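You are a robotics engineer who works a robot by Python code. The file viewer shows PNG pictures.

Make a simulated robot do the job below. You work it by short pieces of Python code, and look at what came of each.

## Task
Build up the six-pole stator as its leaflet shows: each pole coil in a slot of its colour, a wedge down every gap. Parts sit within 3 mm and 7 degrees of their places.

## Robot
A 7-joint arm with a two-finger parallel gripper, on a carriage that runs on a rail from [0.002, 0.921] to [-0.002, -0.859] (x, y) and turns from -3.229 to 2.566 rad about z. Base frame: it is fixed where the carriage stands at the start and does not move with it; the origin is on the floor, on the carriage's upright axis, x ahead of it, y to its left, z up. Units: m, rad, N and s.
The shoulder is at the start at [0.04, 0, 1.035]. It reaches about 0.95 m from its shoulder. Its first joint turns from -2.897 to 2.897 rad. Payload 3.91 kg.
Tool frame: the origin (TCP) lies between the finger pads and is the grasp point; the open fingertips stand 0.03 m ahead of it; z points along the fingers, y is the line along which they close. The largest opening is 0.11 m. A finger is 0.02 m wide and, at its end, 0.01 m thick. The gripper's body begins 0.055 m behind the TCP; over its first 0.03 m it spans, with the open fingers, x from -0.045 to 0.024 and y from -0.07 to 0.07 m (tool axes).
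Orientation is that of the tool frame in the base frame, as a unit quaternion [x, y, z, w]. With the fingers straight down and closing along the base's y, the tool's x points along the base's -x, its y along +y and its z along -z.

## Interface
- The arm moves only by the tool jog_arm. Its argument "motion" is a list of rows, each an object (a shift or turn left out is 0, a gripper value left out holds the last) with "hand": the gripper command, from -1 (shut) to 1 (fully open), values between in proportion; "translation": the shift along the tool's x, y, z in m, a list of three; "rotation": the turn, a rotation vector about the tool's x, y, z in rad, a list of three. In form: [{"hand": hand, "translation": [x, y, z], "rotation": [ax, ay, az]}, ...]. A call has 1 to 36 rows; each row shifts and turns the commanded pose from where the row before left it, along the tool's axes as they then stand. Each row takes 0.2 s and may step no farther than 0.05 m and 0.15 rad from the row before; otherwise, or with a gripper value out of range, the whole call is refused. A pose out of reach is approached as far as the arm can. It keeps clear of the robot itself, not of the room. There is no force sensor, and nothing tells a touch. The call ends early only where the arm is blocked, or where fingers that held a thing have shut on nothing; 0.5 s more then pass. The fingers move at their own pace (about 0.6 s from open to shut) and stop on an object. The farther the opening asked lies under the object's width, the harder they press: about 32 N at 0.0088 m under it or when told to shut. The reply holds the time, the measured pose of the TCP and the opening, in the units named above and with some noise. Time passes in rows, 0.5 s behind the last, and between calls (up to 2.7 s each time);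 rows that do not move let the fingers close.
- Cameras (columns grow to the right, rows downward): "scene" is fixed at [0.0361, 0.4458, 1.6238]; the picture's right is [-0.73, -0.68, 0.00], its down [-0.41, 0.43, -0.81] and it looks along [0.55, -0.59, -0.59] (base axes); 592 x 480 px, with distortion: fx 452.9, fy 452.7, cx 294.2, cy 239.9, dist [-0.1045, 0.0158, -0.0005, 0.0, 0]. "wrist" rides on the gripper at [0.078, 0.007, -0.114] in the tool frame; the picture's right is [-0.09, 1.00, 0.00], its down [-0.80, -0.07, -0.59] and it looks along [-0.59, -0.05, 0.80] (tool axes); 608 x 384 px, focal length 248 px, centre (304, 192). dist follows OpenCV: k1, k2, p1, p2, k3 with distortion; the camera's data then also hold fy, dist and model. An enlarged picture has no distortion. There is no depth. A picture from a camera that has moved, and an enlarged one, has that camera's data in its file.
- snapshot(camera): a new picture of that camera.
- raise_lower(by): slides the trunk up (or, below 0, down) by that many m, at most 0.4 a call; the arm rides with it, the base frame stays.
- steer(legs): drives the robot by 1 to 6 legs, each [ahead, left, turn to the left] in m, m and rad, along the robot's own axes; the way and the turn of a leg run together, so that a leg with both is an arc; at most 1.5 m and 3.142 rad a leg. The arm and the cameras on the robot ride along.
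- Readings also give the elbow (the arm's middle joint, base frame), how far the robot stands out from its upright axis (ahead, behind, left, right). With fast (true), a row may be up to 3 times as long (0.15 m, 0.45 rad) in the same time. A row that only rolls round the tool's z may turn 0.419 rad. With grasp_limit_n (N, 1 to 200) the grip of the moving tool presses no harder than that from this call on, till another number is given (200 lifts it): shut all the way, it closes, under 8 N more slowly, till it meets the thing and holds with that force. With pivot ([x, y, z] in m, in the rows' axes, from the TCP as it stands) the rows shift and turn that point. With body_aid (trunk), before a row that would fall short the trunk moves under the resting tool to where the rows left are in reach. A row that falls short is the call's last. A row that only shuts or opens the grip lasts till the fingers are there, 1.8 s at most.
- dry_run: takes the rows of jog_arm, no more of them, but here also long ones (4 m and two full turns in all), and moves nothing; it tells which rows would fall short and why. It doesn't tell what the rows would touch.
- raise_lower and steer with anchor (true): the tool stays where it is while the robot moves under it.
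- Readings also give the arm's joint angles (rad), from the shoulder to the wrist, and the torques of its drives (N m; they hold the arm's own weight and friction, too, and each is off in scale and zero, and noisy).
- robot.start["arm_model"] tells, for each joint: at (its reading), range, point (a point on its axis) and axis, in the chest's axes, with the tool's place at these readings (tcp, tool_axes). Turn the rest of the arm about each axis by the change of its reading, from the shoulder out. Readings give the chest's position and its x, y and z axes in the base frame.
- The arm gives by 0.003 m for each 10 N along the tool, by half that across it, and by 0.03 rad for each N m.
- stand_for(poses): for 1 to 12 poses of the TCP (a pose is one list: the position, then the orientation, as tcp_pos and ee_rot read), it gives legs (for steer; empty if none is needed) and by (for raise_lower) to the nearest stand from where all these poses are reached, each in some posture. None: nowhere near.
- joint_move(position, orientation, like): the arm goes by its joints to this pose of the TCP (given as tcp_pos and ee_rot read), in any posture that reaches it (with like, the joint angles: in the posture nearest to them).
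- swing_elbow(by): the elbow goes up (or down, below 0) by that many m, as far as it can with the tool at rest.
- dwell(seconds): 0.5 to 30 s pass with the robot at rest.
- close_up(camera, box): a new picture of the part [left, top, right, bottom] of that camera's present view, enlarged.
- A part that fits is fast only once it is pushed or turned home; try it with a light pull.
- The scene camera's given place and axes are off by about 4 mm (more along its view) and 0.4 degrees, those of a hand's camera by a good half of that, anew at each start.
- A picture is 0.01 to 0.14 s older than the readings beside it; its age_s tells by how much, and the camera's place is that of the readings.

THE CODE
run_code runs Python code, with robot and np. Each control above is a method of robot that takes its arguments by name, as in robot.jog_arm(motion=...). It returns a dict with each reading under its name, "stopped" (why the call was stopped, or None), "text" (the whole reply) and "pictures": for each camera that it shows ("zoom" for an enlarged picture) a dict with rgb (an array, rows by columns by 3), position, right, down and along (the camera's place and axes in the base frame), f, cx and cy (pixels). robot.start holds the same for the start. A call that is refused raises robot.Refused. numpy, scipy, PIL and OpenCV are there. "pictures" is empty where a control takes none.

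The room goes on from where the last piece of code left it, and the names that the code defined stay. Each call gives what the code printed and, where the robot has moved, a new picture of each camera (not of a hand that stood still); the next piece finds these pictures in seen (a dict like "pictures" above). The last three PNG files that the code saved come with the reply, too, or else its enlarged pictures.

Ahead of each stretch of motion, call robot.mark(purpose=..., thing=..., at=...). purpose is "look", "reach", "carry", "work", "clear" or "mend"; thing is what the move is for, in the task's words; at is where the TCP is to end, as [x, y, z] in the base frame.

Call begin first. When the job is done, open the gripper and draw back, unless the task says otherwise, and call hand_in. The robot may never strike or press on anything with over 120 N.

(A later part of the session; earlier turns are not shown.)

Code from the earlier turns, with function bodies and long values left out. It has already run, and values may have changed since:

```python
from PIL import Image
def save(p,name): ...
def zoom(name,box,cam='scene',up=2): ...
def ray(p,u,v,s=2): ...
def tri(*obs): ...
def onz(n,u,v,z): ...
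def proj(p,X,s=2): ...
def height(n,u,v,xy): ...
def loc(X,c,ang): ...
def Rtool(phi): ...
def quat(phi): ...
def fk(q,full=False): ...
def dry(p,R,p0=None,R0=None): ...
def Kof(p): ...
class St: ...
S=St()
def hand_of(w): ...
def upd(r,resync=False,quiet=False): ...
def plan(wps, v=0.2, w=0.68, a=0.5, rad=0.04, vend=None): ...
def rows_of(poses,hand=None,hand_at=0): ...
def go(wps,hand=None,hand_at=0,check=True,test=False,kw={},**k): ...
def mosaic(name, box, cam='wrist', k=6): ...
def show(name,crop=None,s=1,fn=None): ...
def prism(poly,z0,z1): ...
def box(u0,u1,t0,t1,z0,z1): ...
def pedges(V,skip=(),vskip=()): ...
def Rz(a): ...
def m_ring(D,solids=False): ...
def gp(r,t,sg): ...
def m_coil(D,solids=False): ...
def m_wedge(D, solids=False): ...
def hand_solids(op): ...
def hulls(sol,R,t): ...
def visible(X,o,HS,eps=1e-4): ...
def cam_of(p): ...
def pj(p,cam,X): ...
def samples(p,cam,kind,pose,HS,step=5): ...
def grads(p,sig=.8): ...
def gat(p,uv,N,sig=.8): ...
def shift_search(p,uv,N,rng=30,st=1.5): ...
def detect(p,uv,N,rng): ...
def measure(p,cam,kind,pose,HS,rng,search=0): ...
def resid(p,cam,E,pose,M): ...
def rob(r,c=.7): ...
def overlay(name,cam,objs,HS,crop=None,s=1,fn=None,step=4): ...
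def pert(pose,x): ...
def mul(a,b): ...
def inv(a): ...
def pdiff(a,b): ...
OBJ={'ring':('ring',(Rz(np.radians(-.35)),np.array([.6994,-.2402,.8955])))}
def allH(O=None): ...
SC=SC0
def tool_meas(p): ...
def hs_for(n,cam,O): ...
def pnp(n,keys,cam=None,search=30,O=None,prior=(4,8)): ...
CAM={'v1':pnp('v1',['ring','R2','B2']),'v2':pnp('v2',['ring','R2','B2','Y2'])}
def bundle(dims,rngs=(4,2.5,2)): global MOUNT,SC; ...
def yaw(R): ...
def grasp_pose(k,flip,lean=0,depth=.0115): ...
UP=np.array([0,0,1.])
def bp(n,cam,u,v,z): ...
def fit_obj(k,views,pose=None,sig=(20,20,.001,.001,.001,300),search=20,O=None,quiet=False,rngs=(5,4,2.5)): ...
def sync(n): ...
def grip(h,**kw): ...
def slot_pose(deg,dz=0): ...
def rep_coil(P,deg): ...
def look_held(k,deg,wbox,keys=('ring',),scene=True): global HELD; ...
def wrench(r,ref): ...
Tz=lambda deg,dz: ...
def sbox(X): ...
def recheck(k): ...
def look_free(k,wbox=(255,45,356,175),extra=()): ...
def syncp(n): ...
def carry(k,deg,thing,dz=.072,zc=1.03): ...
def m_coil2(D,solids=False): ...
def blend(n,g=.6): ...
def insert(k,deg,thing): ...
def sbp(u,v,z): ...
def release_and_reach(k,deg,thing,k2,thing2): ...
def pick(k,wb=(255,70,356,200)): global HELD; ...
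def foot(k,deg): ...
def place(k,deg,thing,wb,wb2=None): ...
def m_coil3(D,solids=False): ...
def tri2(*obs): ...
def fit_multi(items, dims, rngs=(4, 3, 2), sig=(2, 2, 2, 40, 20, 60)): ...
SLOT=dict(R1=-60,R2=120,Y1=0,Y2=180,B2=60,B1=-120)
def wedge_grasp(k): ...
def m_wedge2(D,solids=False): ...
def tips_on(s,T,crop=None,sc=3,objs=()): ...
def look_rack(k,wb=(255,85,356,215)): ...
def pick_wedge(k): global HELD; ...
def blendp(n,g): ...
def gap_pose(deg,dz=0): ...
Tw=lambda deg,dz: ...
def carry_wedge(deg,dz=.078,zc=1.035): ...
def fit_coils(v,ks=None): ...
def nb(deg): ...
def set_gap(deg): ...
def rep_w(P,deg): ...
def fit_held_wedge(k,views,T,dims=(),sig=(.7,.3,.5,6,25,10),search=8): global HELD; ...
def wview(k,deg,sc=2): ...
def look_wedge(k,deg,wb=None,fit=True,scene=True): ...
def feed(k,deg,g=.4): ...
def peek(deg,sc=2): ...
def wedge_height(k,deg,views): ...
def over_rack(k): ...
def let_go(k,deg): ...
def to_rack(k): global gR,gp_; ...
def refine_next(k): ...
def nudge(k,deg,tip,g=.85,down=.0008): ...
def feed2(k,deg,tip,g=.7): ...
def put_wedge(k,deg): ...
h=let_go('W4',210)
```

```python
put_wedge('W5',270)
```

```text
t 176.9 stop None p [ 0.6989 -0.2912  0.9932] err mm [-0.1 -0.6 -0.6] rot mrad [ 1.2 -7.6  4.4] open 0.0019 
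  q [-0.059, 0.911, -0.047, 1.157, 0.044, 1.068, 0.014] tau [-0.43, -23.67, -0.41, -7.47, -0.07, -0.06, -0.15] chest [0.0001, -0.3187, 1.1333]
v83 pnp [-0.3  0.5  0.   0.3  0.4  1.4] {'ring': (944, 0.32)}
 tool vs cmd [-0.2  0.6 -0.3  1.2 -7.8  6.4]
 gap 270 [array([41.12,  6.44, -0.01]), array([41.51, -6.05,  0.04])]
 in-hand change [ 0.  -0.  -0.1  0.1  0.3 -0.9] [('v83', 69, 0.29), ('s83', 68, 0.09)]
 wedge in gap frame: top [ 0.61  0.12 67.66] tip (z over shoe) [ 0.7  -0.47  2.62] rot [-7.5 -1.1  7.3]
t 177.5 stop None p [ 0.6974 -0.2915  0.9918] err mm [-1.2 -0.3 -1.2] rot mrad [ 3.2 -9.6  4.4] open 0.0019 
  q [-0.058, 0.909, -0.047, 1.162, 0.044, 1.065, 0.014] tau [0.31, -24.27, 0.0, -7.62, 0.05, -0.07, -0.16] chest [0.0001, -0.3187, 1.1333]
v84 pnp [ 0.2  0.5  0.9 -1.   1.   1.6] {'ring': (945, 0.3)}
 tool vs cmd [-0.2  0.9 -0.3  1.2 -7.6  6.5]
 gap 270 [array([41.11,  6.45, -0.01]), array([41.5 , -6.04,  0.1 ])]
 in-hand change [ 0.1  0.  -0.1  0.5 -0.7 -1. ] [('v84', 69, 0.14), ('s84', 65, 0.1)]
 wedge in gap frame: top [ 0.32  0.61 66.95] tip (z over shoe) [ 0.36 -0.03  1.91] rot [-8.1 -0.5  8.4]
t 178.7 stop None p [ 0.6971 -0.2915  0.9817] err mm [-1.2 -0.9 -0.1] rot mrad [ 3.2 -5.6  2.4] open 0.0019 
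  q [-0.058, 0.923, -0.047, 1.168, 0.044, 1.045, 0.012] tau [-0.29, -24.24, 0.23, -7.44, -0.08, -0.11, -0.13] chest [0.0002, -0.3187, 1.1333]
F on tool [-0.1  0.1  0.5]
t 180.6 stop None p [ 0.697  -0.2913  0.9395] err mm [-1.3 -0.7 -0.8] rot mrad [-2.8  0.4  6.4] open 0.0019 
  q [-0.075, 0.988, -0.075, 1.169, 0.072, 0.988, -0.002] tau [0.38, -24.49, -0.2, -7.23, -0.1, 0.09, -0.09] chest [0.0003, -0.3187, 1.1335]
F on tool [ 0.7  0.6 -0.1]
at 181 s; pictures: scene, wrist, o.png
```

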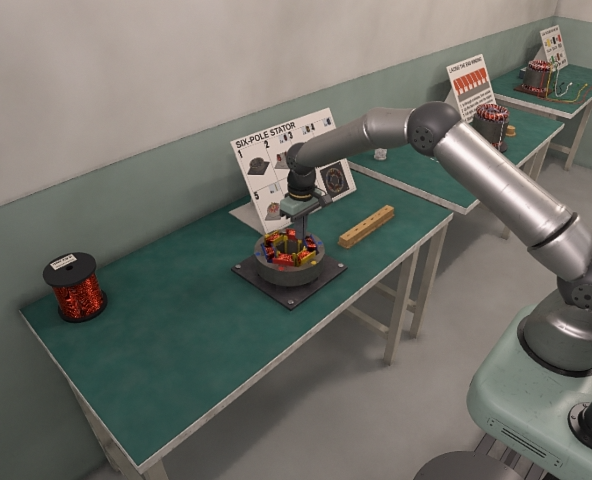

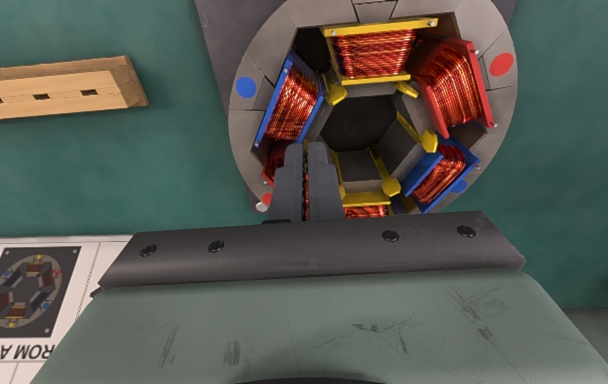

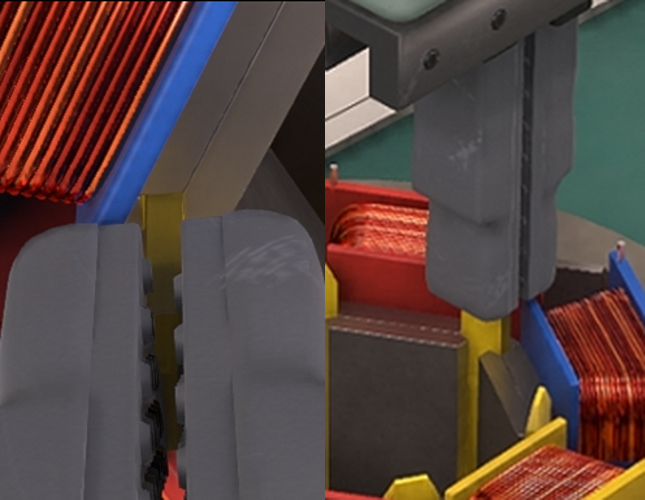

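```python
h=let_go('W5',270)
if abs(h-.4)<1:
    end=np.array([.665,-.255,1.06]);robot.mark(purpose='clear',thing='stator',at=end.tolist())
    go([(S.cp+UP*.05,S.cR),(end,S.cR)],hand=1.0,hand_at=2,v=.15,a=.35,rad=.025)
    look_wedge('W5',270,fit=False);v,s=S.v,S.s
    for k in SLOT:
        OBJ[k]=('coil',fit_obj(k,[(v,CAM[v]),(s,SC)],sig=(2,2,2,30,30,30),search=0,quiet=True));print(k,end='');rep_coil(OBJ[k][1],SLOT[k])
    for k,g in dict(W0=330,W1=30,W2=90,W3=150,W4=210,W5=270).items():
        P=fit_obj(k,[(v,CAM[v]),(s,SC)],sig=(1,1,2,10,10,40),search=0,quiet=True);OBJ[k]=('wedge',P);print(k,loc(P[1],OBJ['ring'][1][1],np.radians(g)).round(1),pdiff(P,gap_pose(g))[3:].round(0))
    show(v,s=.9);show(s,s=1.6)
```

```text
t 181.2 stop None p [ 0.6969 -0.2914  0.9396] err mm [-1.4 -0.8 -0.7] rot mrad [-0.8  0.4  6.4] open 0.0159 
  q [-0.073, 0.988, -0.075, 1.169, 0.072, 0.986, -0.002] tau [-0.18, -24.81, -0.42, -7.05, -0.08, -0.01, -0.12] chest [0.0001, -0.3187, 1.1335]
v86 pnp [ 0.4  0.3  0.3  0.4 -0.8  1.4] {'ring': (894, 0.35)}
 tool vs cmd [ 0.2  0.1 -0.4 -1.8 -2.1  7.1]
 gap 270 [array([41.08,  6.42,  0.01]), array([41.52, -6.04,  0.04])]
W5 top vs flange top mm [('v86', 0.0, 2.8, 1.38)]
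t 183.0 stop None p [ 0.6631 -0.2554  1.0593] err mm [-1.9 -0.4 -0.7] rot mrad [-2.8 -3.6  4.4] open 0.1101 
  q [-0.14, 0.749, -0.079, 1.274, 0.056, 1.119, 0.063] tau [0.51, -22.61, -0.09, -7.78, -0.07, 0.03, -0.15] chest [0.0001, -0.3187, 1.1335]
v87 pnp [ 0.5 -0.5 -0.1  0.1 -0.7  1.8] {'ring': (994, 0.22)}
 tool vs cmd [-0.5 -0.1 -0.8 -3.  -5.5  6.2]
 gap 270 [array([41.1 ,  6.39, -0.02]), array([41.45, -6.09, -0.01])]
R1 slot frame: top [ 0.   -0.11  0.14] dovetail foot [ 0.11 -0.03  0.15] rot [ 1.2 -1.6 -0.8]
R2 slot frame: top [ 0.06  0.21 -0.12] dovetail foot [ 0.02  0.23 -0.12] rot [0.1 0.7 4. ]
Y1 slot frame: top [-0.83 -0.06  0.22] dovetail foot [-0.55 -0.1   0.24] rot [-0.7 -4.3  1.6]
Y2 slot frame: top [-0.28 -0.07 -0.2 ] dovetail foot [-0.21 -0.08 -0.2 ] rot [ 0.1 -1.1 -3.1]
B2 slot frame: top [-0.01 -0.31 -0.12] dovetail foot [-0.03 -0.35 -0.12] rot [ -0.    0.2 -11.4]
B1 slot frame: top [ 0.17  0.31 -0.02] dovetail foot [ 0.15  0.28 -0.02] rot [-0.1  0.3 -4.5]
W0 [40.9 -0.2 14.5] [-1. -3.  9.]
W1 [40.6  0.  14.2] [  1.  -5. -23.]
W2 [41.3  0.5 14.4] [-1.  0. -2.]
W3 [40.8 -0.2 14.6] [ 1.  1. 19.]
W4 [40.5  0.  14.3] [-1.  2. -0.]
W5 [41.5 -0.  14.4] [-0. -0. 24.]
at 183 s; pictures: scene, wrist, o.png, v87.png, s87.png
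```

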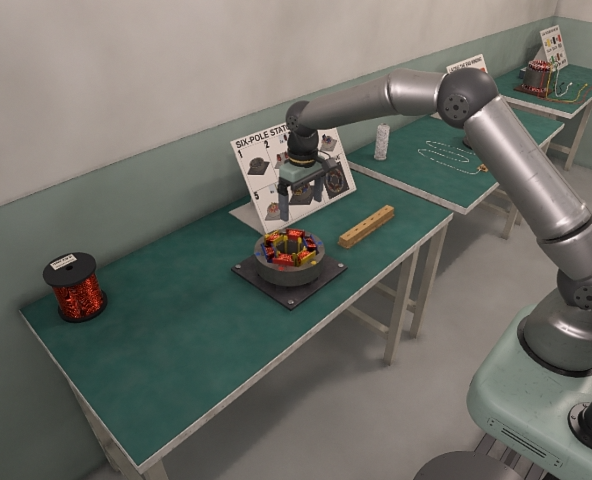

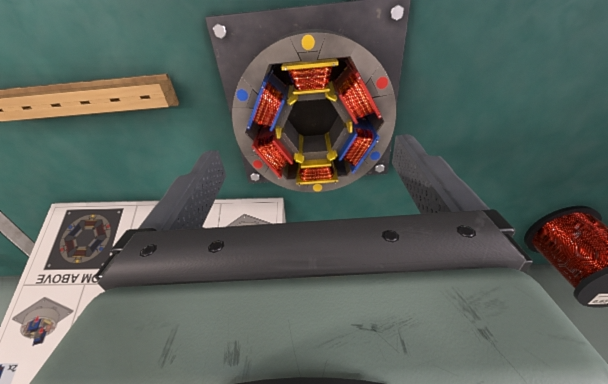

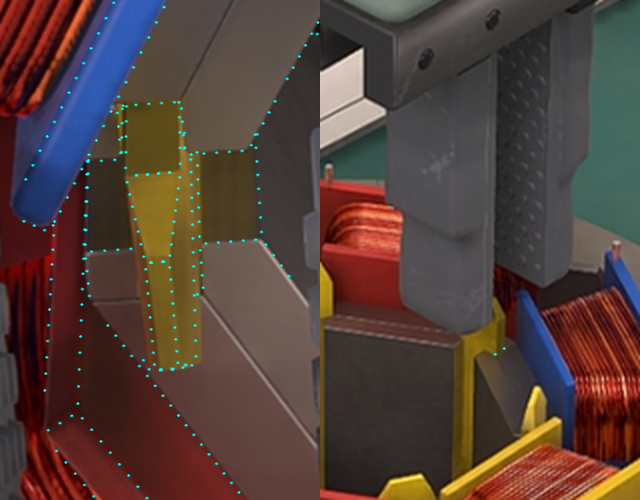

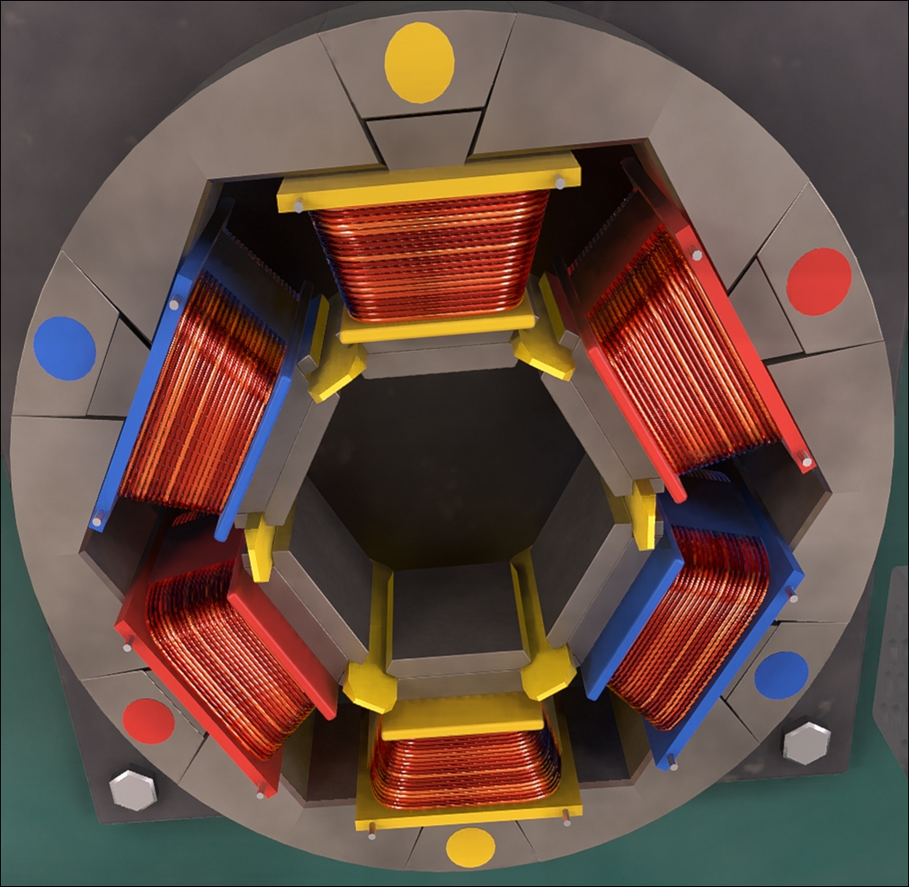

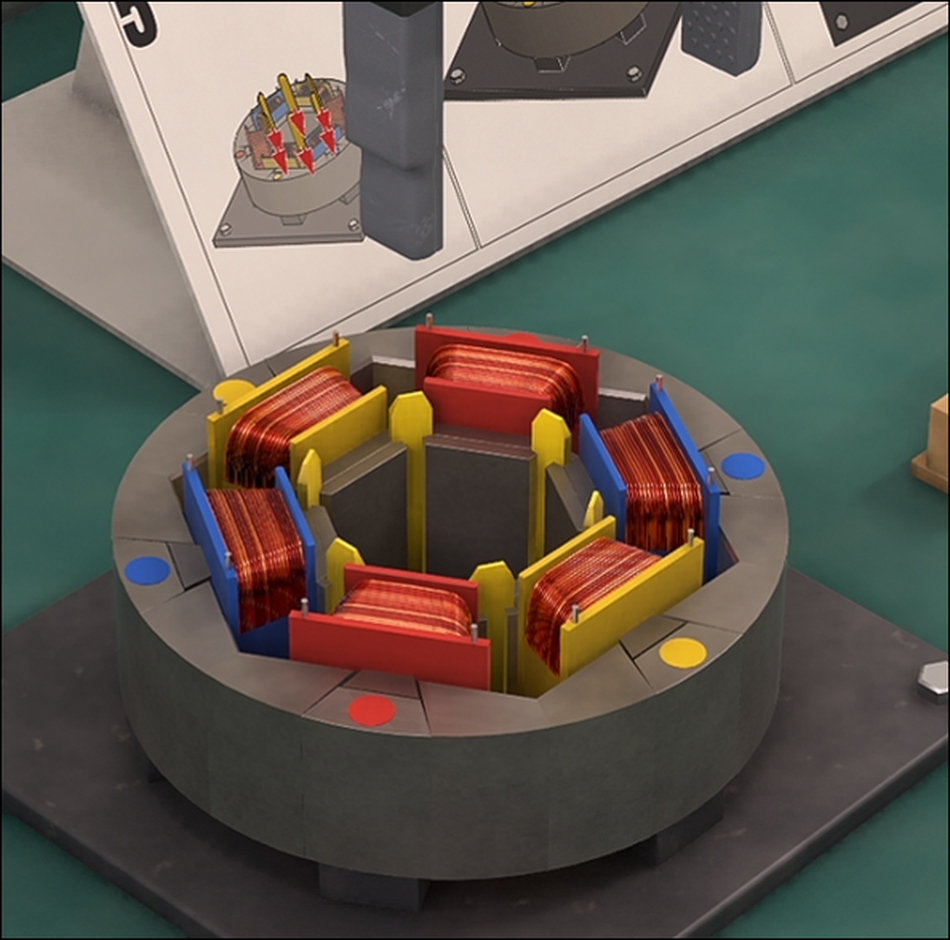

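Request:
hand_in()

```text
Handed in.
```

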